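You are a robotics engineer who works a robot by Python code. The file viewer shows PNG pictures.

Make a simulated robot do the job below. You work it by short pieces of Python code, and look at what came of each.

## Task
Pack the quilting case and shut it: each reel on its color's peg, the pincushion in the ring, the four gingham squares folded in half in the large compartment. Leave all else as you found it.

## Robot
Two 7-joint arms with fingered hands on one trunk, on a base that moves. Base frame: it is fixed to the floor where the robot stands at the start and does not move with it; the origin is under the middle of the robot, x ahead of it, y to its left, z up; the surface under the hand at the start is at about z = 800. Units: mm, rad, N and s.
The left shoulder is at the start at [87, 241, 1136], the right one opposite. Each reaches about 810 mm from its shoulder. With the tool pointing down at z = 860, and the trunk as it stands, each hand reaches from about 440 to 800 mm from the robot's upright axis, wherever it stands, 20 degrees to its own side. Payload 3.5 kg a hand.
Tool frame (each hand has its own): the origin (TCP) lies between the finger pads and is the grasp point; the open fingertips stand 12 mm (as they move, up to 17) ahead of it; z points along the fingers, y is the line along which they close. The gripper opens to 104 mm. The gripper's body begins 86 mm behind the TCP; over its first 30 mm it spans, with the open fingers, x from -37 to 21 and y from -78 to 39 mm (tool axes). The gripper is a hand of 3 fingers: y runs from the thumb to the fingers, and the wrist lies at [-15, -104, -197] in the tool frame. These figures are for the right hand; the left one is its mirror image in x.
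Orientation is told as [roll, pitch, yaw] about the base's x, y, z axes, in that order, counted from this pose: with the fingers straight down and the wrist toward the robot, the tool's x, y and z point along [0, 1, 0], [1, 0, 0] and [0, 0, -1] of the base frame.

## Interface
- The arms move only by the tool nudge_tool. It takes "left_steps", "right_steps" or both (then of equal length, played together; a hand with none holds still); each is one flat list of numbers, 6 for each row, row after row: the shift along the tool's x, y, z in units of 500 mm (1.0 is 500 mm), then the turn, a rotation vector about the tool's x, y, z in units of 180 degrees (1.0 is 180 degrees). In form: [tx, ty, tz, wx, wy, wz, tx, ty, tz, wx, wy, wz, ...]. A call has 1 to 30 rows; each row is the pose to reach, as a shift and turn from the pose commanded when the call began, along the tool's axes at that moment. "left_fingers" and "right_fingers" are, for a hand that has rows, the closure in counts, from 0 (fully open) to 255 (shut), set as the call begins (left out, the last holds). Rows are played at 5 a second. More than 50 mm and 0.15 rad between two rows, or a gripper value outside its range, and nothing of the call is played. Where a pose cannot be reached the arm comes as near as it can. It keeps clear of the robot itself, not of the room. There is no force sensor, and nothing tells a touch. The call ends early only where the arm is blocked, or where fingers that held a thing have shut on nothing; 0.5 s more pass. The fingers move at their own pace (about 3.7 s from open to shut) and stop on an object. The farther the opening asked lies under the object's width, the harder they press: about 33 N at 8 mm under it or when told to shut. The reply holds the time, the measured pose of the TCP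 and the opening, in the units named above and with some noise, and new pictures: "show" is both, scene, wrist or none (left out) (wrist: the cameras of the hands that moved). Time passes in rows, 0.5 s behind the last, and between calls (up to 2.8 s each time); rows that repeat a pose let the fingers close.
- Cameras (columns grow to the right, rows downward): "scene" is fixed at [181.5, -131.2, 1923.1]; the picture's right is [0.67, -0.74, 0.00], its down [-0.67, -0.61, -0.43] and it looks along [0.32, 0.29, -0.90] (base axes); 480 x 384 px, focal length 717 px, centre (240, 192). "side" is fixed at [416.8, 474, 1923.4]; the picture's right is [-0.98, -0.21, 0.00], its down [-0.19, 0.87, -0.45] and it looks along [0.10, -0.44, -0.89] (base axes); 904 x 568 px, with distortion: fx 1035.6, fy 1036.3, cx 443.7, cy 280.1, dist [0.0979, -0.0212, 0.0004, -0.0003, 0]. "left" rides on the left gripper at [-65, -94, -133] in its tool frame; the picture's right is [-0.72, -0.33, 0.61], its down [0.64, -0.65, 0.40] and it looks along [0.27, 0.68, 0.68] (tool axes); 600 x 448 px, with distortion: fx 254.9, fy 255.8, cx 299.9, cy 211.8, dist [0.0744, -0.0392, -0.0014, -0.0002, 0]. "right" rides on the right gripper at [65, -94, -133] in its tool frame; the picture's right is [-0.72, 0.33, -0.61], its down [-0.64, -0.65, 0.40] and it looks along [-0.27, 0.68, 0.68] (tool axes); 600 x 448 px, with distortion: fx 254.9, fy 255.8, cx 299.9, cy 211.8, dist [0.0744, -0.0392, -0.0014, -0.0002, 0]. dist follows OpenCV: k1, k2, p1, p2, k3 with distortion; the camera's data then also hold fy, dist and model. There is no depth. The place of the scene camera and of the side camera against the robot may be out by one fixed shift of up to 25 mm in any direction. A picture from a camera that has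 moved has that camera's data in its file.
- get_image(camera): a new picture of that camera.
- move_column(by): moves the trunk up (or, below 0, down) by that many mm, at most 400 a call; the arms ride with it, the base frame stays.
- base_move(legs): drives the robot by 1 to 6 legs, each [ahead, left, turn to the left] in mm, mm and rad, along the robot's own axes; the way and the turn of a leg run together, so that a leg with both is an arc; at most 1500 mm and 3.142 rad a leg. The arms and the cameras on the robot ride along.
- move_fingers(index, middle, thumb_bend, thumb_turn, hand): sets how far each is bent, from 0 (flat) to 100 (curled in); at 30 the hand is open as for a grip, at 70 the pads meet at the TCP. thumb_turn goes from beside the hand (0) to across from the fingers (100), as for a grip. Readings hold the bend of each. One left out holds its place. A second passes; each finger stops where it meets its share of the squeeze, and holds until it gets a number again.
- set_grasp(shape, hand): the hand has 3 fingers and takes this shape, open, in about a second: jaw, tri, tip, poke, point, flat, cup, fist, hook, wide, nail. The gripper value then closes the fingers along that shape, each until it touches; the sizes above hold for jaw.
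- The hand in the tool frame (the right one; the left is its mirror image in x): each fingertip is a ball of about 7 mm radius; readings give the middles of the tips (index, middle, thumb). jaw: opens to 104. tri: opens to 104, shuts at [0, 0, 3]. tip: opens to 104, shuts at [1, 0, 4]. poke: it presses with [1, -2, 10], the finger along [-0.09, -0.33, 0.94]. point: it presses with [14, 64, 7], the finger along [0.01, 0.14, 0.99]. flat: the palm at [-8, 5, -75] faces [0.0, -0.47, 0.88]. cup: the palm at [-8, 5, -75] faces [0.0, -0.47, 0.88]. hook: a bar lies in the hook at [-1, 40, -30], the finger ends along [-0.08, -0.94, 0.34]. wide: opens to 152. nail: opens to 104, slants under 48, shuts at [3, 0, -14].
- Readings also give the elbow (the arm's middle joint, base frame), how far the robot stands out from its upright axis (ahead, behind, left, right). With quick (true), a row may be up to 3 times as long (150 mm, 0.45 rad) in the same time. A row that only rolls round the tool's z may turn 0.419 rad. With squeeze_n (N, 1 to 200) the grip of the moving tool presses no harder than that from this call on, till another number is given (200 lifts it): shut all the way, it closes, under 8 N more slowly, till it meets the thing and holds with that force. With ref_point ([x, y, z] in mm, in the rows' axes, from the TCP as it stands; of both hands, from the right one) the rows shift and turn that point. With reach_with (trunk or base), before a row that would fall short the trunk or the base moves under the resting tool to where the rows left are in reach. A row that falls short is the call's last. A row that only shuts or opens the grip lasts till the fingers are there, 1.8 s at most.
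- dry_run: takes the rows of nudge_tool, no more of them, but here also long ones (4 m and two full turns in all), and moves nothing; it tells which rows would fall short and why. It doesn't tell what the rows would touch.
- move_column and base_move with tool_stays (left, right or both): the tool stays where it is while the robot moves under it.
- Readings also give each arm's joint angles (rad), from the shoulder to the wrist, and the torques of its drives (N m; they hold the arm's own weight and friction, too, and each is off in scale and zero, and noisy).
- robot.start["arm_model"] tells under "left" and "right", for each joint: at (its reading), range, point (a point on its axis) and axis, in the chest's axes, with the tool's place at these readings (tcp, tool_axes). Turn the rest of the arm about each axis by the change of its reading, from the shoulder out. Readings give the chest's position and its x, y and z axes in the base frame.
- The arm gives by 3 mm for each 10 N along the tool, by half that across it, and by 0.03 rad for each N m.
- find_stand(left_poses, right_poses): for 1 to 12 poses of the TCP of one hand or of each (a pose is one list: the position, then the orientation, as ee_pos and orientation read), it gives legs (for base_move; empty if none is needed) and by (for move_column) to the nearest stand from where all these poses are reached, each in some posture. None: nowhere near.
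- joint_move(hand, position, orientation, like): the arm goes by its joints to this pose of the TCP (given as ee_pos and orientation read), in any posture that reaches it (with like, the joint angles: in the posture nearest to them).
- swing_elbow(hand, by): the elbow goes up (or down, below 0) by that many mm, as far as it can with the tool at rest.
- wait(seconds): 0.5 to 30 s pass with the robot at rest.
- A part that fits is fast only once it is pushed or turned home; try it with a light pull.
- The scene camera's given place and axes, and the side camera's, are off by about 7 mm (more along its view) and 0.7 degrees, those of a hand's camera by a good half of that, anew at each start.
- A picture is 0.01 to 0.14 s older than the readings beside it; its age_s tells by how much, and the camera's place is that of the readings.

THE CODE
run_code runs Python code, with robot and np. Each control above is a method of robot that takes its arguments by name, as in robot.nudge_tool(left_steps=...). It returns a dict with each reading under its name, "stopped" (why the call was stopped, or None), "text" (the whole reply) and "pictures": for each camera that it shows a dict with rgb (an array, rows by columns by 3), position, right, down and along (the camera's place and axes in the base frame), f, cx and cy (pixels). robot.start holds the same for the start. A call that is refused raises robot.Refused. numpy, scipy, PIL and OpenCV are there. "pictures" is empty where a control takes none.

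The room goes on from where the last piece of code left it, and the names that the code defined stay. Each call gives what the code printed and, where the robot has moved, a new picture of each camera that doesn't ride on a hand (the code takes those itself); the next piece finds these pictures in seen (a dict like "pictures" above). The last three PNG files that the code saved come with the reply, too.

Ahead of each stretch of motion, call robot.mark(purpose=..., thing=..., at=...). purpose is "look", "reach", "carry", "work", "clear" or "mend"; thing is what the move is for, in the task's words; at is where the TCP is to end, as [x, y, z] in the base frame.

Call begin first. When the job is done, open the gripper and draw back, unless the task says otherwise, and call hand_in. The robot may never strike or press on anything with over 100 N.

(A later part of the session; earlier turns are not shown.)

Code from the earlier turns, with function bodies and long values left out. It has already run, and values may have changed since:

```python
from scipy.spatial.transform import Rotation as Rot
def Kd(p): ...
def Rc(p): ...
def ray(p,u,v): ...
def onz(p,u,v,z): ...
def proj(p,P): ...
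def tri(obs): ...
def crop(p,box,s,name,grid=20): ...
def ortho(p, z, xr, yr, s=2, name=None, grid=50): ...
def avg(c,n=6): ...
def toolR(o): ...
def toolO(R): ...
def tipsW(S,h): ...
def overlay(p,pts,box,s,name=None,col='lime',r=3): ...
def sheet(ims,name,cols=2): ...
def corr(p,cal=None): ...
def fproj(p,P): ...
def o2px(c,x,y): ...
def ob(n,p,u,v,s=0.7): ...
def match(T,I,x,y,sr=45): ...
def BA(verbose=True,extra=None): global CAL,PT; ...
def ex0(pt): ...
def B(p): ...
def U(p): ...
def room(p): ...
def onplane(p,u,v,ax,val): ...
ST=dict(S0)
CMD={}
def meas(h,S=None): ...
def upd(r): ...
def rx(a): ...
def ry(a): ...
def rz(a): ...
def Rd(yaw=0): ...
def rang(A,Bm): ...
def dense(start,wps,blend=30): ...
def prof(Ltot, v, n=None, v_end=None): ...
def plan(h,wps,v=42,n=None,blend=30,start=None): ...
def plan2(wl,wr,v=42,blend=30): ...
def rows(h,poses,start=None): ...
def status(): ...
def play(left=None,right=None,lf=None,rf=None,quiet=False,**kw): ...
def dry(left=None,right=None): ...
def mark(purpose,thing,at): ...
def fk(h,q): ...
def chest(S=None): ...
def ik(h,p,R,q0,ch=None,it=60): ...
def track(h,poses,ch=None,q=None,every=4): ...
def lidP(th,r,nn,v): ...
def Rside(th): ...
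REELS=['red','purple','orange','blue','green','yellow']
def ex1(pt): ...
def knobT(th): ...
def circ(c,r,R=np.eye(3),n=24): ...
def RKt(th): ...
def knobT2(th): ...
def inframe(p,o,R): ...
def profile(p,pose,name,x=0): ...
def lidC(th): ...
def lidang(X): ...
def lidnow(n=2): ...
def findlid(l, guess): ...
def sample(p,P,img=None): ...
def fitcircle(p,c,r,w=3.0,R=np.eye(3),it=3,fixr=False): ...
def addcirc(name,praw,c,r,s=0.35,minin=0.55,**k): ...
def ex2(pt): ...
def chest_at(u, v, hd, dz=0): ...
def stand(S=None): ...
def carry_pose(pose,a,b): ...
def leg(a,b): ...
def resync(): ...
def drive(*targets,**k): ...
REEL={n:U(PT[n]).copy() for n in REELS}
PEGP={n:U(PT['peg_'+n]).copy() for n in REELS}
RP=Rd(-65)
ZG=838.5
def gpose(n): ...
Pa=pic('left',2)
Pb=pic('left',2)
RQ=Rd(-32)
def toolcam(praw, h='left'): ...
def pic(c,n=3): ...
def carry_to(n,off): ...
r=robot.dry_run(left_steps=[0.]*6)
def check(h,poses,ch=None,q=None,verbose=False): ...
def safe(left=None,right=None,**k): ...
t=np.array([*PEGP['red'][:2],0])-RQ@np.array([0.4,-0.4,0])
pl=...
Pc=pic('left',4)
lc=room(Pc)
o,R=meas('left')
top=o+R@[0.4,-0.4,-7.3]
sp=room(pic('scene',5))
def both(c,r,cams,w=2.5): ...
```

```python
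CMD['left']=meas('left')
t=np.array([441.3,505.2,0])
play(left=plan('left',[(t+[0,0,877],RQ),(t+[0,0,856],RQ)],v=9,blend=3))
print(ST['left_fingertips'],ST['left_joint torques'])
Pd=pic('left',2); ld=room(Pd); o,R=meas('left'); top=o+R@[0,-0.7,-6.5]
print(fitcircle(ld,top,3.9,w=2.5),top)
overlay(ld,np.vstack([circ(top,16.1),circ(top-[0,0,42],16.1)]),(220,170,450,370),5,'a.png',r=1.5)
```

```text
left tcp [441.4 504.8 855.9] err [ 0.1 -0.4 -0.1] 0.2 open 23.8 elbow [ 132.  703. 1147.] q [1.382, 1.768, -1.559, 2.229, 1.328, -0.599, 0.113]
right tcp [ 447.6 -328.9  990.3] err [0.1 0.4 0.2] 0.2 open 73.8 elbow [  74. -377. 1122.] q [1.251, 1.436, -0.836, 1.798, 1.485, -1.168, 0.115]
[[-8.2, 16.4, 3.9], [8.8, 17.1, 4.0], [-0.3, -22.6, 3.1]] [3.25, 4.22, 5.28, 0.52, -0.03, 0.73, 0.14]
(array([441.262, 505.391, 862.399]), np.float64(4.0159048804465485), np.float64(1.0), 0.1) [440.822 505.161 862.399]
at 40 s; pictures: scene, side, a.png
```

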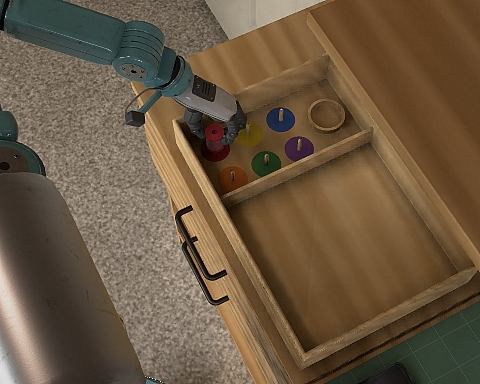

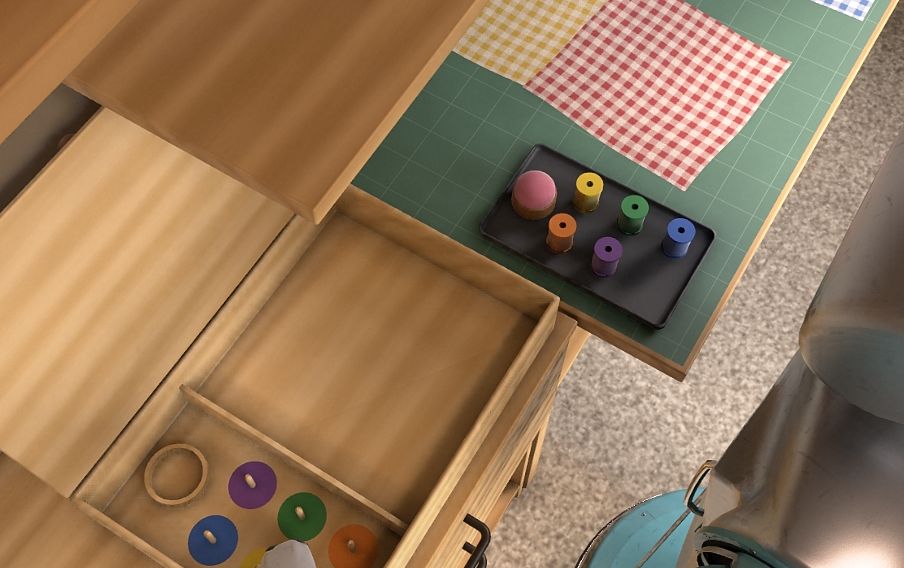

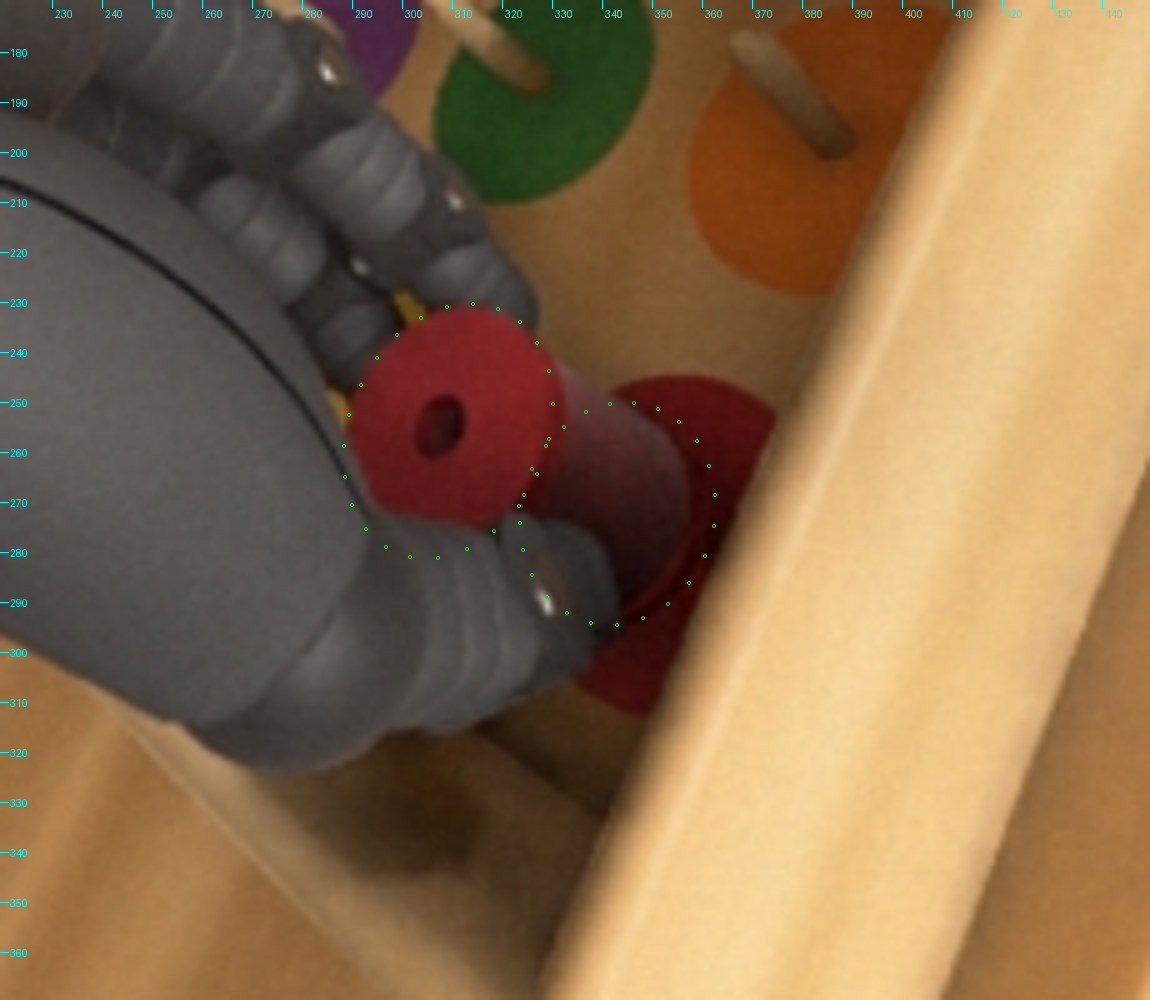

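```python
def holeft(p,guess):
    f=fitcircle(room(p),guess,3.9,w=2.5); return f
def seat(n,t,z0=None):
    play(left=plan('left',[(np.array([t[0],t[1],839.5]),RQ)],v=9),quiet=True)
    e=meas('left')[0]-CMD['left'][0]; print('seat err',e.round(1),ST['left_opening'],ST['left_joint torques'])
    mark('clear',n+' reel',[t[0],t[1],915])
    play(left=[CMD['left']],lf=158,quiet=True)
    p=pic('left',2); print('released',holeft(p,PEGP[n]+[0,0,42]),ST['left_opening']); return p
DB=np.array([-0.2,1.3,0])   # what the hand camera adds at the tray from this stand
def back_to(n):
    p0=CMD['left'][0]; g=gpose(n)+DB*0.5
    mark('reach',n+' reel',g)
    w=[(np.array([p0[0],p0[1],900]),RQ),(np.array([max(p0[0],462),p0[1]-50,925]),Rd(-35))]
    if g[0]<400: w+=[(np.array([440,250,925]),Rd(-50))]
    w+=[(np.array([g[0]+(8 if g[0]<400 else 0),max(g[1]+25,40),922]),Rd(-63)),(g+[0,0,45],RP),(g,RP)]
    return plan('left',w,v=45,blend=22)
Pe=seat('red',t)
pl=back_to('orange'); check('left',pl,verbose=True); print(np.array([p for p,R in pl]).round().tolist())
safe(left=pl)
Pa=pic('left',2); print(holeft(Pa,REEL['orange']+DB),meas('left')[0])
sheet([overlay(room(p),[],(220,150,450,370),4) for p in (Pe,Pa)],'a.png')
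```

```text
seat err [ 0.4 -0.5  1.4] 23.8 [2.25, 3.68, 4.28, 0.57, 0.01, 0.5, 0.13]
released (array([442.416, 505.831, 846.776]), np.float64(3.9818399174620804), np.float64(1.0), 0.08) 39.2
left worst 0.2 wrist dist 271 422 qmin [ 1.37  0.18 -1.56  1.72  0.89 -1.21  0.07] qmax [ 1.57  1.8  -1.34  2.38  1.44 -0.59  0.74] elbow z 1041.0 1151.0 wrist zmax 1122.0
[[441.0, 505.0, 854.0], [442.0, 504.0, 887.0], [452.0, 480.0, 913.0], [461.0, 443.0, 925.0], [458.0, 401.0, 925.0], [455.0, 359.0, 924.0], [453.0, 317.0, 924.0], [450.0, 275.0, 924.0], [447.0, 233.0, 923.0], [444.0, 191.0, 923.0], [441.0, 149.0, 923.0], [438.0, 107.0, 922.0], [436.0, 65.0, 922.0], [434.0, 28.0, 909.0], [434.0, 6.0, 876.0], [434.0, 5.0, 849.0], [434.0, 5.0, 838.0]]
left tcp [436.1   4.3 839.9] err [ 2.1 -0.2  1.4] 0.4 open 39.6 elbow [ 407.  385. 1046.] q [1.461, 0.175, -1.566, 1.719, 0.892, -1.03, 0.656]
right tcp [ 447.7 -328.9  990.4] err [0.1 0.5 0.3] 0.2 open 73.8 elbow [  74. -377. 1122.] q [1.251, 1.436, -0.836, 1.798, 1.487, -1.168, 0.115]
(array([433.697,   5.282, 845.73 ]), np.float64(3.942394515265703), np.float64(1.0), 0.08) [436.079   4.289 839.9  ]
at 46 s; pictures: scene, side, a.png
```

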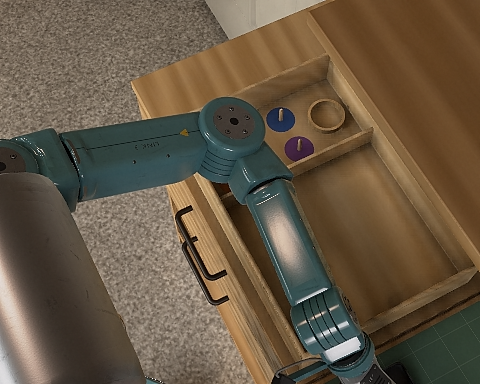

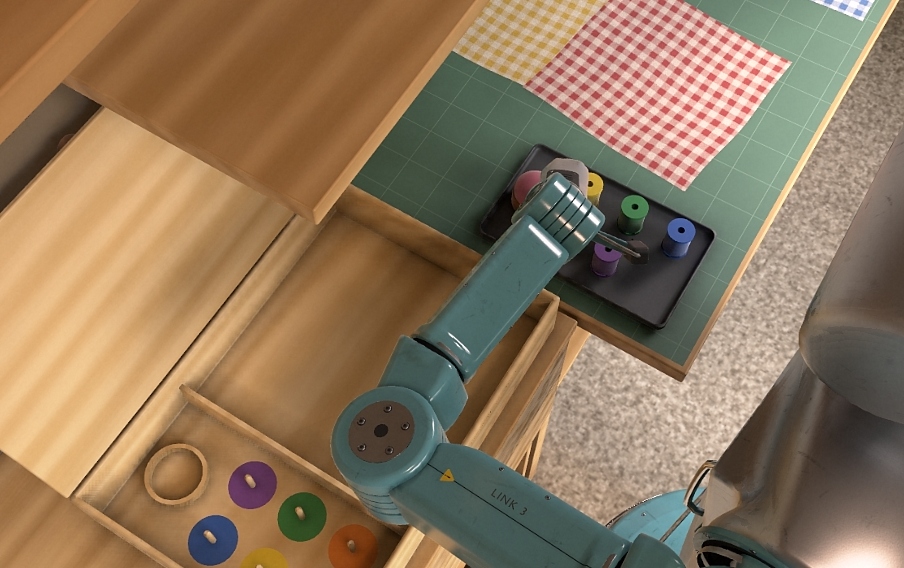

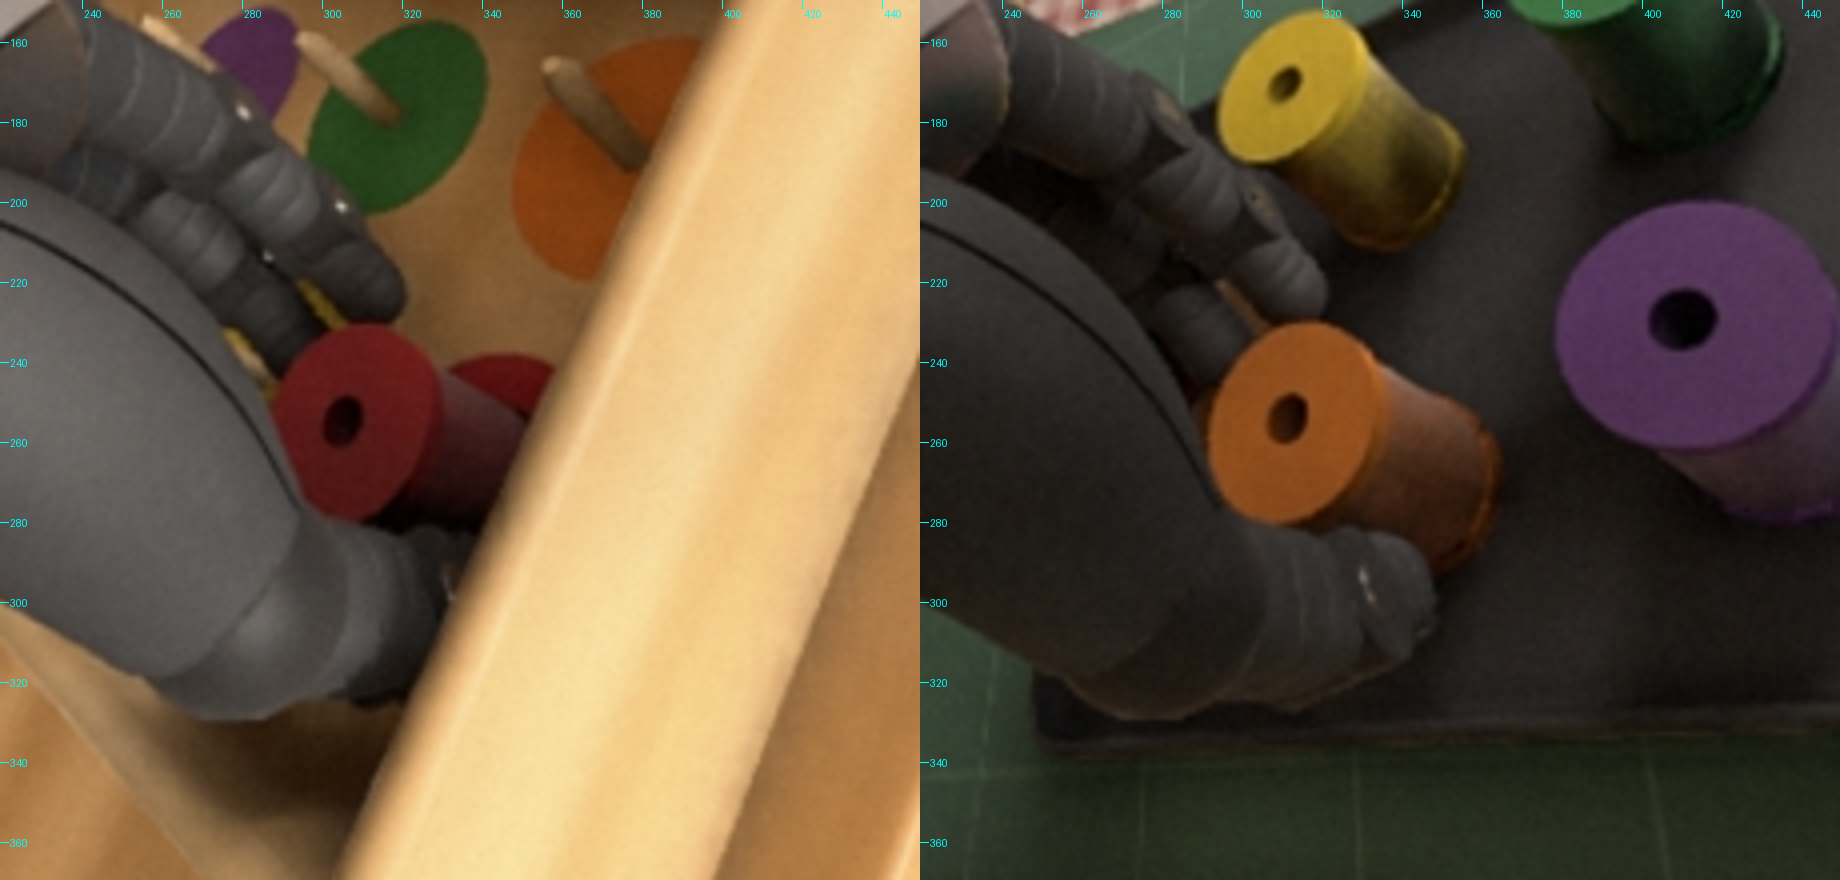

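```python
import time
def cmdpose(h):
    D=np.array([[3.3,0.31,0.17],[-3.1,0.23,-0.41],[0.29,3.2,0.13],[0.19,-3.4,-0.37]])*500; X=[]
    for d in D:
        r=robot.dry_run(**{h+'_steps':[float(x) for x in d/500]+[0.,0.,0.]})
        k=[k for k in r if 'fingertips at the last pose' in k][0]; X.append(U(r[k]).mean(0))
    X=np.array(X); Rr,_=Rot.align_vectors(X-X.mean(0),D-D.mean(0)); R=Rr.as_matrix()
    p=X.mean(0)-R@(D.mean(0)+np.mean(ST[h+'_fingertips'],0))
    return p,R,np.abs(X-X.mean(0)-(D-D.mean(0))@R.T).max()
t0=time.time(); p,R,e=cmdpose('left'); print(time.time()-t0)
print(p,e,Rot.from_matrix(R@CMD['left'][1].T).as_rotvec(degrees=True),CMD['left'][0],meas('left')[0],Rot.from_matrix(meas('left')[1]@CMD['left'][1].T).as_rotvec(degrees=True))
p,R,e=cmdpose('left');print(p,e,Rot.from_matrix(R@CMD['left'][1].T).as_rotvec(degrees=True))
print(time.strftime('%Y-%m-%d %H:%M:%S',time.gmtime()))
```

```text
Traceback (most recent call last):
  File "code33", line 11, in <module>
    t0=time.time(); p,R,e=cmdpose('left'); print(time.time()-t0)
                          ~~~~~~~^^^^^^^^
  File "code33", line 6, in cmdpose
    r=robot.dry_run(**{h+'_steps':[float(x) for x in d/500]+[0.,0.,0.]})
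Refused: 3.3 is not a number from -3 to 3
at 46 s; pictures: none, as the robot has not moved
```

```python
def cmdpose(h):
    D=np.array([[2.9,0.31,0.17],[-2.81,0.23,-0.41],[0.29,2.87,0.13],[0.19,-2.93,-0.37]])*500; X=[]
    for d in D:
        r=robot.dry_run(**{h+'_steps':[float(x) for x in d/500]+[0.,0.,0.]})
        k=[k for k in r if 'fingertips at the last pose' in k]
        if not k: print(r['text'])
        X.append(U(r[k[0]]).mean(0))
    X=np.array(X); Rr,_=Rot.align_vectors(X-X.mean(0),D-D.mean(0)); R=Rr.as_matrix()
    p=X.mean(0)-R@(D.mean(0)+np.mean(ST[h+'_fingertips'],0))
    return p,R,np.abs(X-X.mean(0)-(D-D.mean(0))@R.T).max()
t0=time.time(); p,R,e=cmdpose('left'); print(time.time()-t0)
print(p,e,Rot.from_matrix(R@CMD['left'][1].T).as_rotvec(degrees=True),CMD['left'][0],meas('left')[0],Rot.from_matrix(meas('left')[1]@CMD['left'][1].T).as_rotvec(degrees=True))
```

```text
6.182355880737305
[436.476   3.991 839.918] 0.35437909371421483 [-0.137 -0.259  0.191] [433.991   4.517 838.5  ] [436.079   4.289 839.9  ] [-0.086 -0.357  0.217]
at 46 s; pictures: scene, side
```

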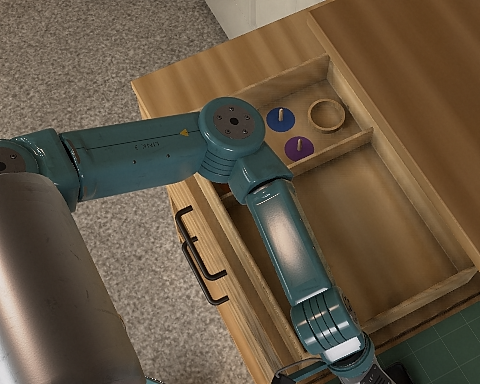

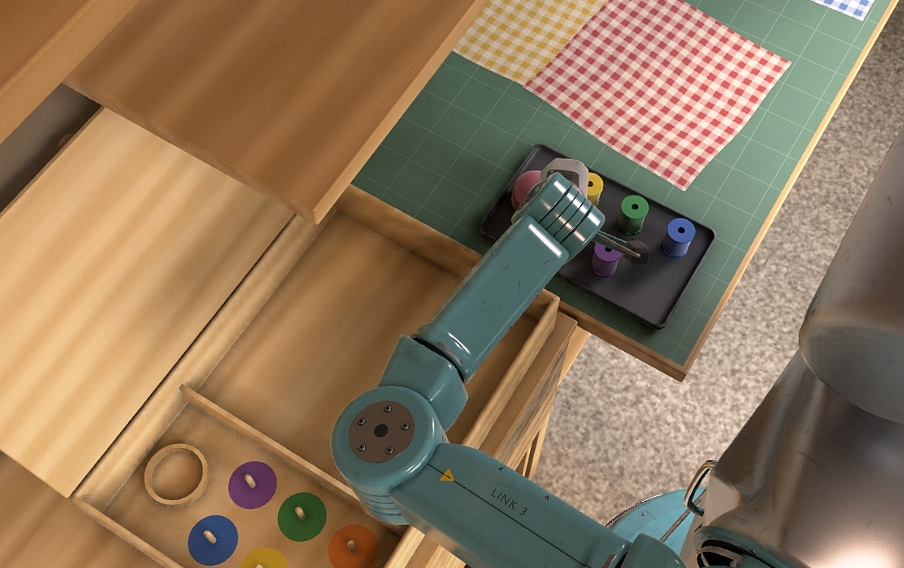

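```python
CMD['left']=(p,R)
def resync(hands=('left','right')):
    for h in hands: CMD[h]=cmdpose(h)[:2]
GRIP={}
def grip(n):
    Pa=pic('left',2); f=holeft(Pa,REEL[n]+DB); print('hole',f)
    assert f[2]>0.8 and np.linalg.norm(f[0]-REEL[n])<4
    d=f[0]-[0.15,1.1,0]-meas('left')[0]; d[2]=0
    if np.linalg.norm(d)>0.9:
        g=CMD['left'][0]+d; g[2]=ZG; play(left=[(g,RP)]*4,lf=255,squeeze_n=10,quiet=True)
    else: play(left=[CMD['left']],lf=255,squeeze_n=10,quiet=True)
    GRIP[n]=845.75-meas('left')[0][2]-0.3
    print('gripped',ST['left_opening'],ST['left_fingertips'],meas('left')[0].round(1))
    assert 20<ST['left_opening']<28
def carry_to(n):
    p0=CMD['left'][0]; t=PEGP[n]+[0.9,-0.4,0]
    mark('carry',n+' reel',[t[0],t[1],840])
    w=[(np.array([p0[0],p0[1],900]),RP),(np.array([p0[0]+(20 if p0[0]<400 else 3),max(p0[1]+40,35),942]),Rd(-62))]
    if p0[0]<400: w+=[(np.array([max(440,(p0[0]+t[0])/2),250,942]),Rd(-48))]
    if t[0]<460: w+=[(np.array([462,t[1]-90,940]),Rd(-35))]
    w+=[(np.array([t[0]+(4 if t[0]<460 else -3),t[1]-22,935]),RQ),(np.array([t[0],t[1],912]),RQ),(np.array([t[0],t[1],884]),RQ)]
    return plan('left',w,v=45,blend=22)
def aim(n):
    Pc=pic('left',4); lc=room(Pc); o,R=meas('left'); top=o+R@[0.4,-0.8,-GRIP[n]]
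    f=fitcircle(lc,top,3.9,w=2.5); d=fitcircle(lc,PEGP[n]+[0.8,0.2,0],25.8)
    print('hole',f,'disc',d,'tcp',o.round(1),ST['left_opening'])
    overlay(lc,np.vstack([circ(f[0],16.1),circ(f[0]-[0,0,42],16.1),circ(d[0],25.8)]),(220,170,450,370),5,'a.png',r=1.5)
    t=CMD['left'][0]+d[0]-f[0]; print('target',t[:2],'shift',(d[0]-f[0])[:2]); return t,f,d
grip('orange')
pl=carry_to('orange'); check('left',pl); safe(left=pl)
t,f,d=aim('orange')
```

```text
hole (array([433.719,   5.274, 845.73 ]), np.float64(3.9526392677550684), np.float64(1.0), 0.08)
gripped 25.2 [[-9.0, 20.0, 4.5], [9.3, 17.4, 4.0], [-0.6, -19.2, 3.0]] [433.9   4.5 838.8]
left tcp [441.  437.2 883.9] err [-0.5  0.5 -0.1] 0.2 open 22.3 elbow [ 167.  700. 1136.] q [1.375, 1.644, -1.426, 2.384, 1.127, -0.791, 0.476]
right tcp [ 447.7 -328.9  990.3] err [0.1 0.5 0.2] 0.2 open 73.8 elbow [  74. -377. 1122.] q [1.251, 1.436, -0.836, 1.798, 1.487, -1.169, 0.115]
hole (array([441.079, 436.892, 890.551]), np.float64(4.041488198349457), np.float64(1.0), 0.07) disc (array([441.209, 437.705, 804.784]), np.float64(25.961583675766374), np.float64(0.62), 0.24) tcp [441.  437.2 883.9] 22.3
target [441.661 437.491] shift [0.13  0.813]
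at 51 s; pictures: scene, side, a.png
```

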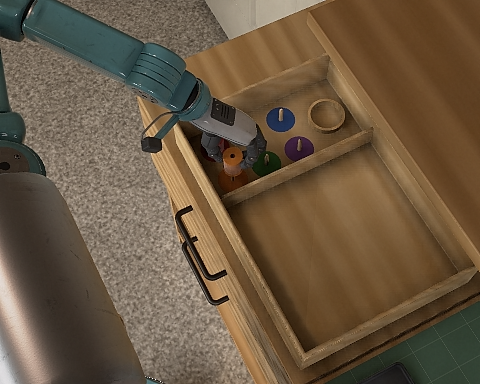

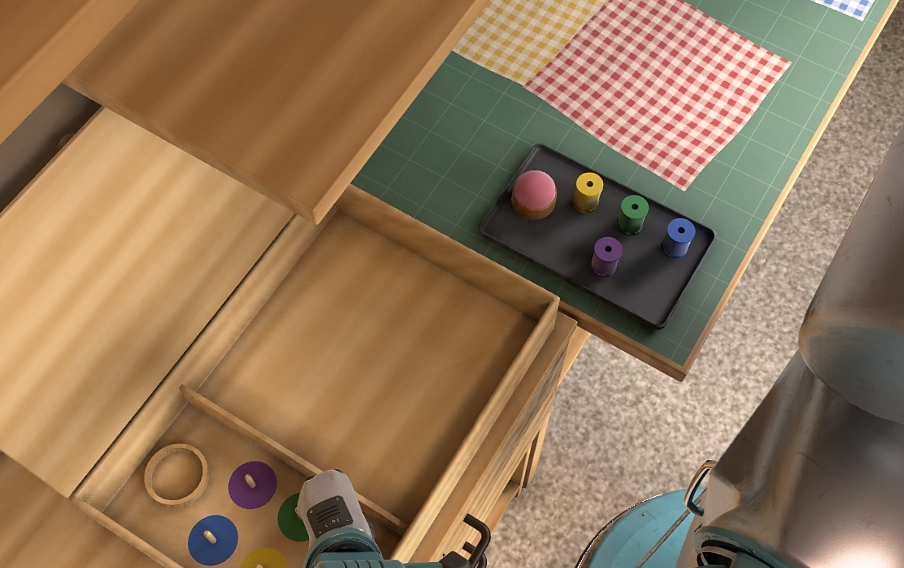

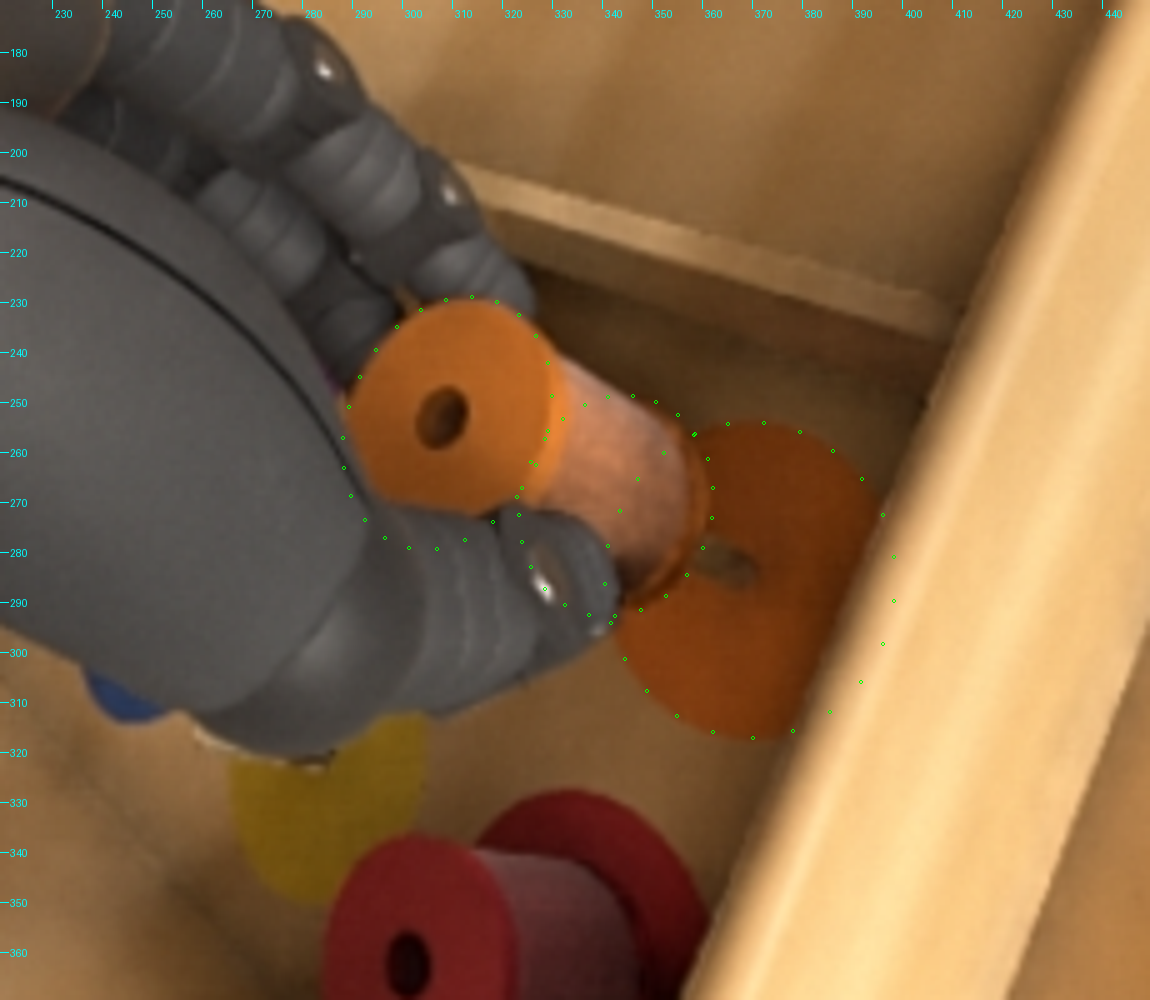

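```python
def seat(n,t):
    play(left=plan('left',[(np.array([t[0],t[1],877]),RQ),(np.array([t[0],t[1],840.3]),RQ)],v=10,blend=3),quiet=True)
    o,R=meas('left'); e=o-CMD['left'][0]; p=pic('left',2); f=holeft(p,PEGP[n]+[1,0.4,42])
    print('seat err',e.round(1),ST['left_opening'],'hole',f,'peg',PEGP[n].round(1))
    overlay(room(p),[],(220,150,450,370),4,'b.png')
    assert abs(e[2])<2.5 and f[2]>0.8 and np.linalg.norm(f[0][:2]-PEGP[n][:2]-[1,.4])<2.2
    mark('clear',n+' reel',[t[0],t[1],915])
    play(left=[CMD['left']],lf=158,quiet=True)
DB=np.array([-0.5,1.9,0])
def back_to(n):
    p0=CMD['left'][0]; g=REEL[n]+DB-[0.15,1.1,0]; g[2]=ZG
    mark('reach',n+' reel',g)
    w=[(np.array([p0[0],p0[1],895]),RQ),(np.array([max(p0[0]-8,462),p0[1]-50,922]),Rd(-35))]
    if g[0]<400: w+=[(np.array([max(440,(p0[0]+g[0])/2),250,922]),Rd(-50))]
    w+=[(np.array([g[0]+(8 if g[0]<400 else 0),max(g[1]+25,35),920]),Rd(-63)),(g+[0,0,45],RP),(g,RP)]
    return plan('left',w,v=45,blend=22)
def fetch(n):
    pl=back_to(n); check('left',pl); safe(left=pl,quiet=True)
    grip(n)
    pl=carry_to(n); check('left',pl); safe(left=pl,quiet=True)
    return aim(n)
seat('orange',t)
t,f,d=fetch('yellow')
```

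```text
seat err [-0.4  0.3  1.2] 22.3 hole (array([442.225, 437.814, 846.784]), np.float64(4.063524502012337), np.float64(1.0), 0.08) peg [440.6 437.1 804.8]
hole (array([433.875, -60.862, 845.761]), np.float64(3.9149336472089833), np.float64(0.96), 0.09)
gripped 23.0 [[-9.2, 19.0, 3.5], [8.6, 19.0, 3.7], [-0.1, -20.0, 2.3]] [433.8 -62.  838.5]
hole (array([508.274, 504.351, 890.452]), np.float64(4.0061143677749165), np.float64(1.0), 0.08) disc (array([506.008, 505.459, 804.78 ]), np.float64(26.035481700567743), np.float64(0.83), 0.18) tcp [506.5 504.4 883.5] 22.7
target [504.328 505.672] shift [-2.266  1.107]
at 64 s; pictures: scene, side, b.png, a.png
```

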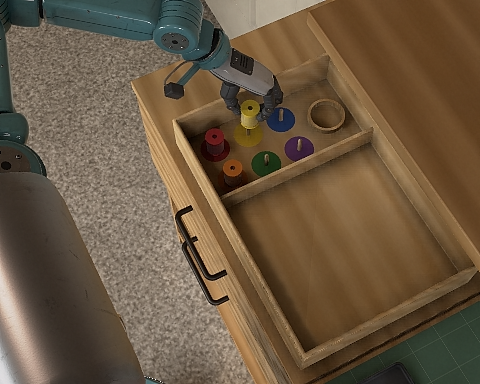

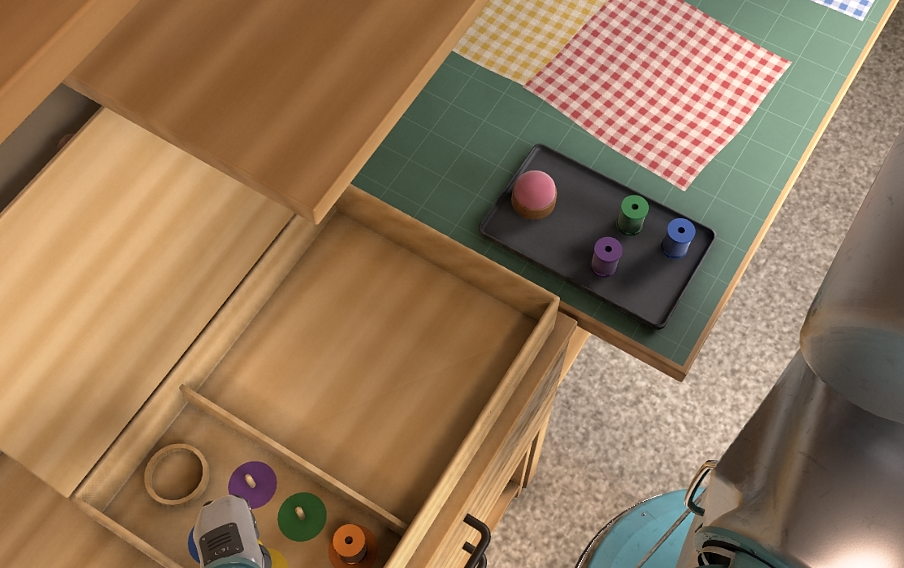

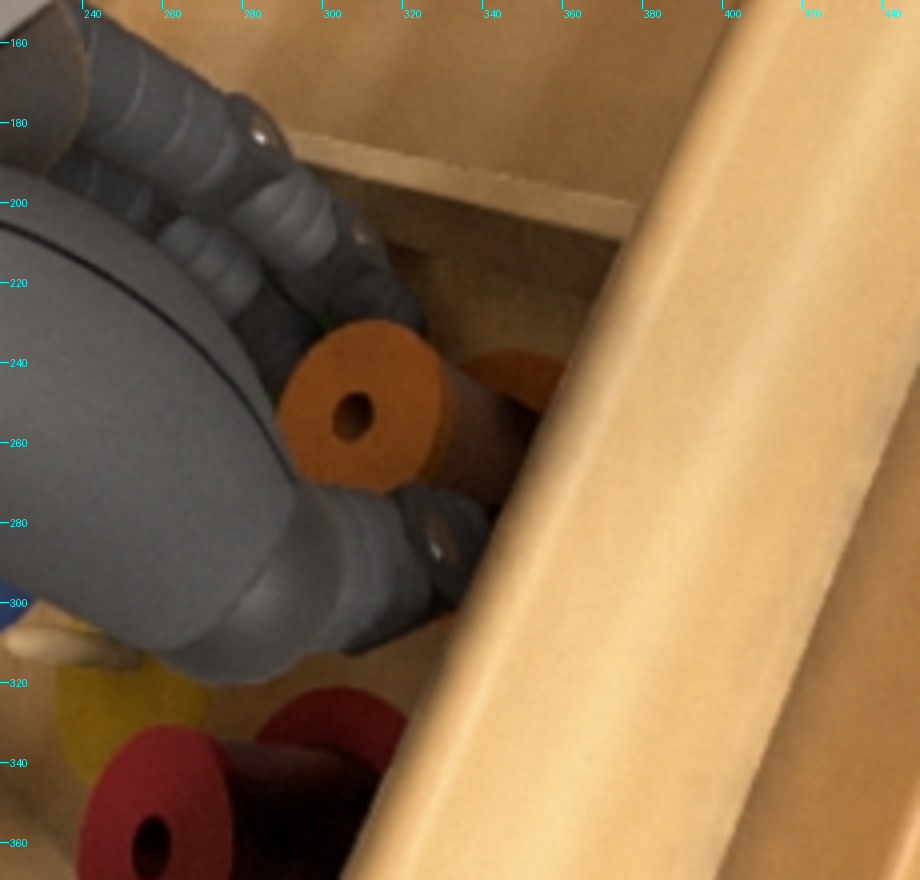

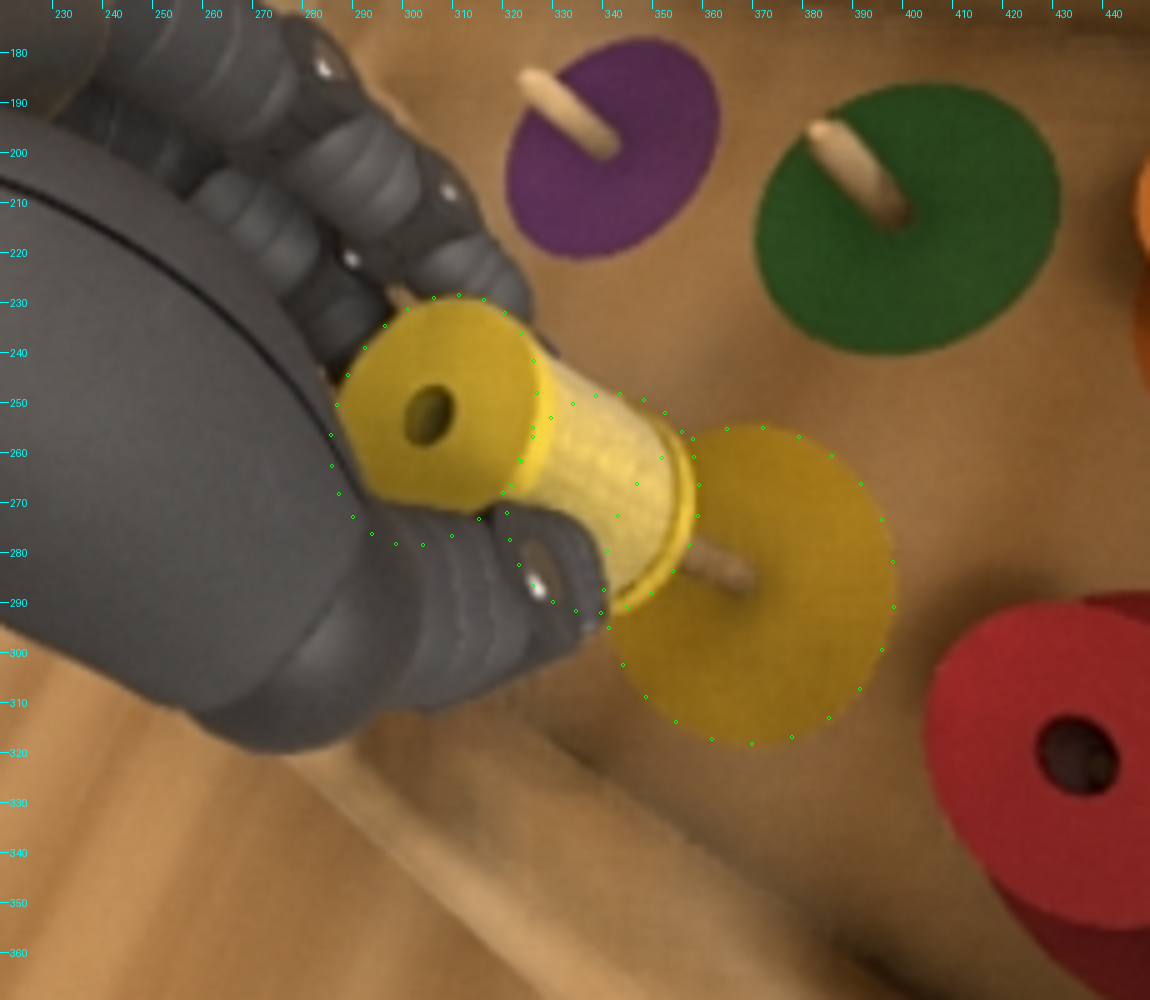

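```python
def cross(n,f,d):
    sp=room(pic('scene',4)); a=fitcircle(sp,f[0],3.9,w=2.5); a2=fitcircle(sp,f[0],16.1,w=2.5); b=fitcircle(sp,d[0],25.8)
    print('scene hole',a[0].round(1),a[2],'top',a2[0].round(1),a2[2],'disc',b[0].round(1),b[2],'shift',(b[0]-a[0])[:2]); return (b[0]-a[0])[:2]
s=cross('yellow',f,d)
sh=(d[0]-f[0])[:2]
assert np.linalg.norm(s-sh)<2.2
def seat(n,t):
    play(left=plan('left',[(np.array([t[0],t[1],877]),RQ),(np.array([t[0],t[1],840.8]),RQ)],v=10,blend=3),quiet=True)
    o,R=meas('left'); e=o-CMD['left'][0]; p=pic('left',2); f=holeft(p,PEGP[n]+[1,0.4,42.7])
    print('seat err',e.round(1),ST['left_opening'],'hole',f,'peg',PEGP[n].round(1))
    overlay(room(p),[],(220,150,450,370),4,'b.png')
    assert abs(e[2])<2.5 and f[2]>0.8 and np.linalg.norm(f[0][:2]-PEGP[n][:2]-[.8,.4])<2.2
    mark('clear',n+' reel',[t[0],t[1],915])
    play(left=[CMD['left']],lf=158,quiet=True)
seat('yellow',t)
t,f,d=fetch('green'); s=cross('green',f,d)
```

```text
scene hole [508.2 503.3 890.5] 1.0 top [508.2 503.3 890.5] 0.85 disc [505.4 504.7 804.8] 0.83 shift [-2.791  1.415]
seat err [-0.4  0.2  0.2] 22.7 hole (array([506.357, 506.028, 847.48 ]), np.float64(4.024379911357509), np.float64(0.92), 0.11) peg [505.7 505.  804.8]
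hole (array([373.712, -60.854, 845.78 ]), np.float64(3.946661179232166), np.float64(1.0), 0.08)
gripped 22.0 [[-9.2, 16.5, 4.9], [8.4, 18.4, 4.0], [0.7, -21.0, 3.2]] [372.9 -61.7 838.4]
hole (array([507.68 , 438.211, 890.451]), np.float64(4.014763977784806), np.float64(1.0), 0.11) disc (array([505.94 , 437.525, 804.796]), np.float64(25.938787750803133), np.float64(0.78), 0.1) tcp [506.2 437.3 883.4] 22.0
target [504.866 435.981] shift [-1.74  -0.686]
scene hole [507.5 437.4 890.5] 1.0 top [507.6 437.  890.5] 0.71 disc [505.7 437.1 804.8] 0.62 shift [-1.815 -0.275]
at 76 s; pictures: scene, side, b.png, a.png
```

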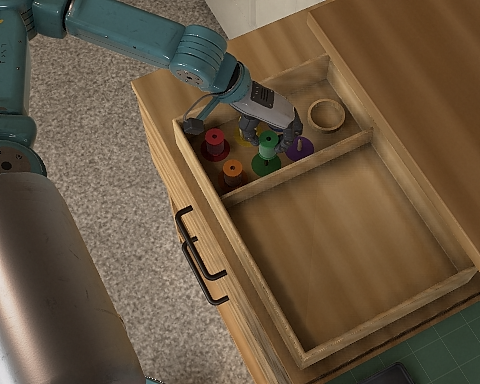

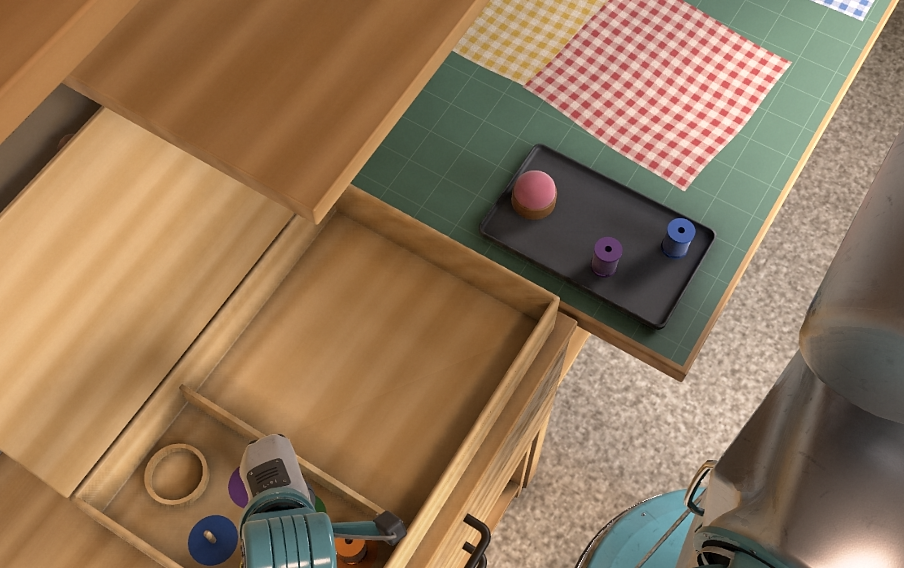

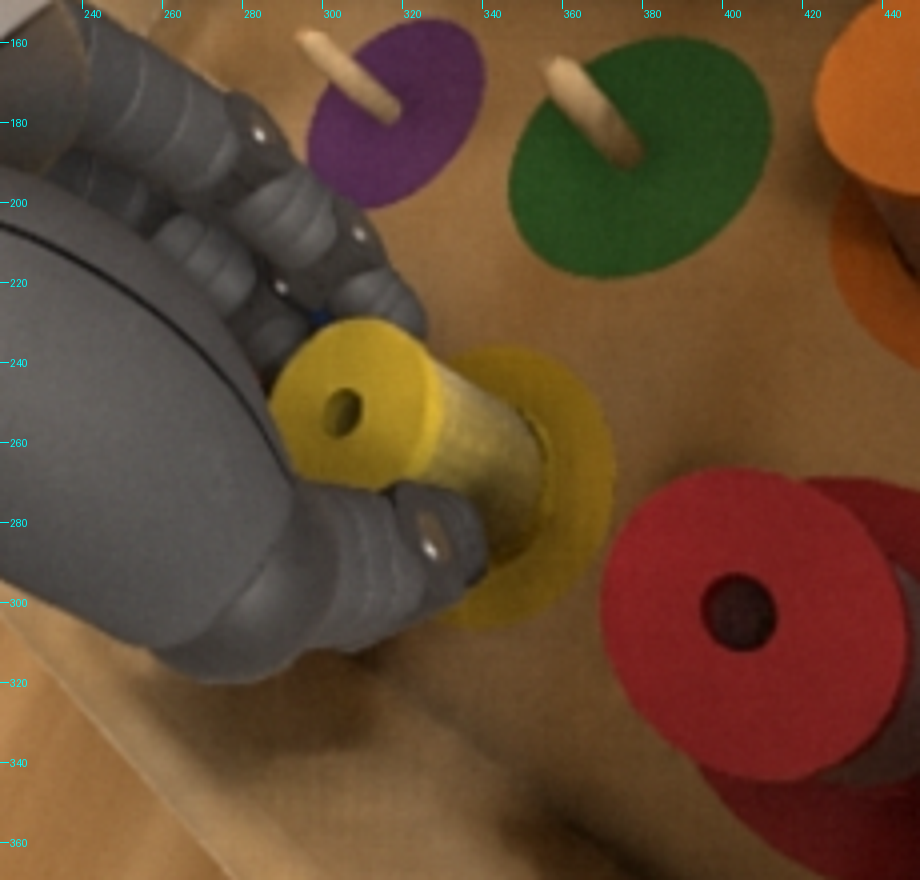

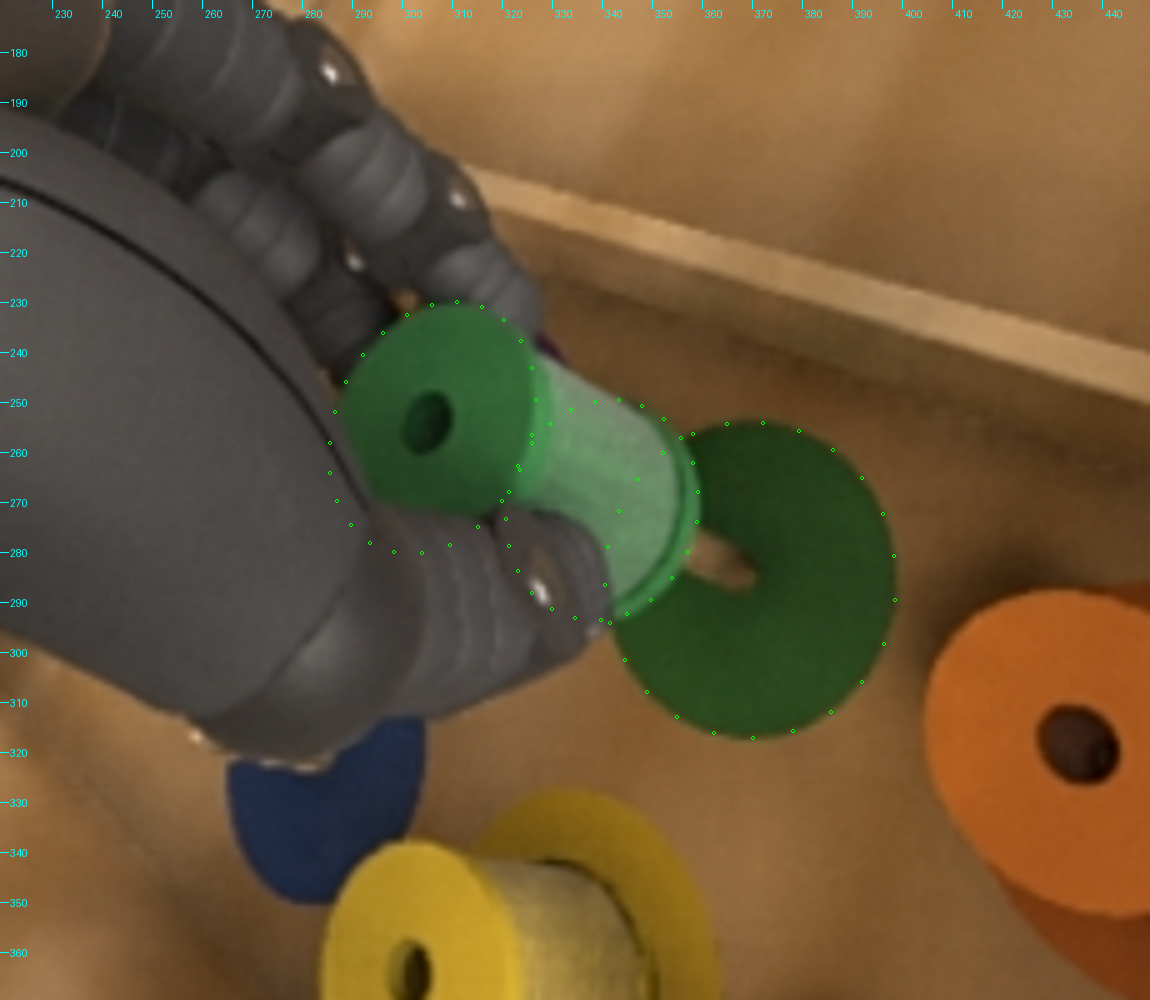

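```python
seat('green',t+[0.4,0.2,0])
t,f,d=fetch('blue'); s=cross('blue',f,d)
```

```text
seat err [-0.2  0.2  0.1] 21.2 hole (array([506.351, 437.467, 847.496]), np.float64(3.9763063461174823), np.float64(1.0), 0.08) peg [505.7 437.1 804.8]
hole (array([313.991, -60.894, 845.742]), np.float64(3.908797793423212), np.float64(1.0), 0.09)
gripped 22.7 [[-9.4, 18.0, 4.0], [9.2, 18.1, 3.4], [1.3, -21.0, 3.4]] [314.1 -63.  838.6]
hole (array([572.183, 505.172, 890.752]), np.float64(4.03781391421434), np.float64(1.0), 0.09) disc (array([570.812, 505.466, 804.769]), np.float64(25.879418439350502), np.float64(0.78), 0.11) tcp [571.7 505.4 883.9] 21.2
target [570.319 504.915] shift [-1.371  0.295]
scene hole [572.5 504.4 890.8] 0.96 top [571.9 503.7 890.8] 0.54 disc [570.6 504.8 804.8] 0.82 shift [-1.869  0.456]
at 88 s; pictures: scene, side, b.png, a.png
```

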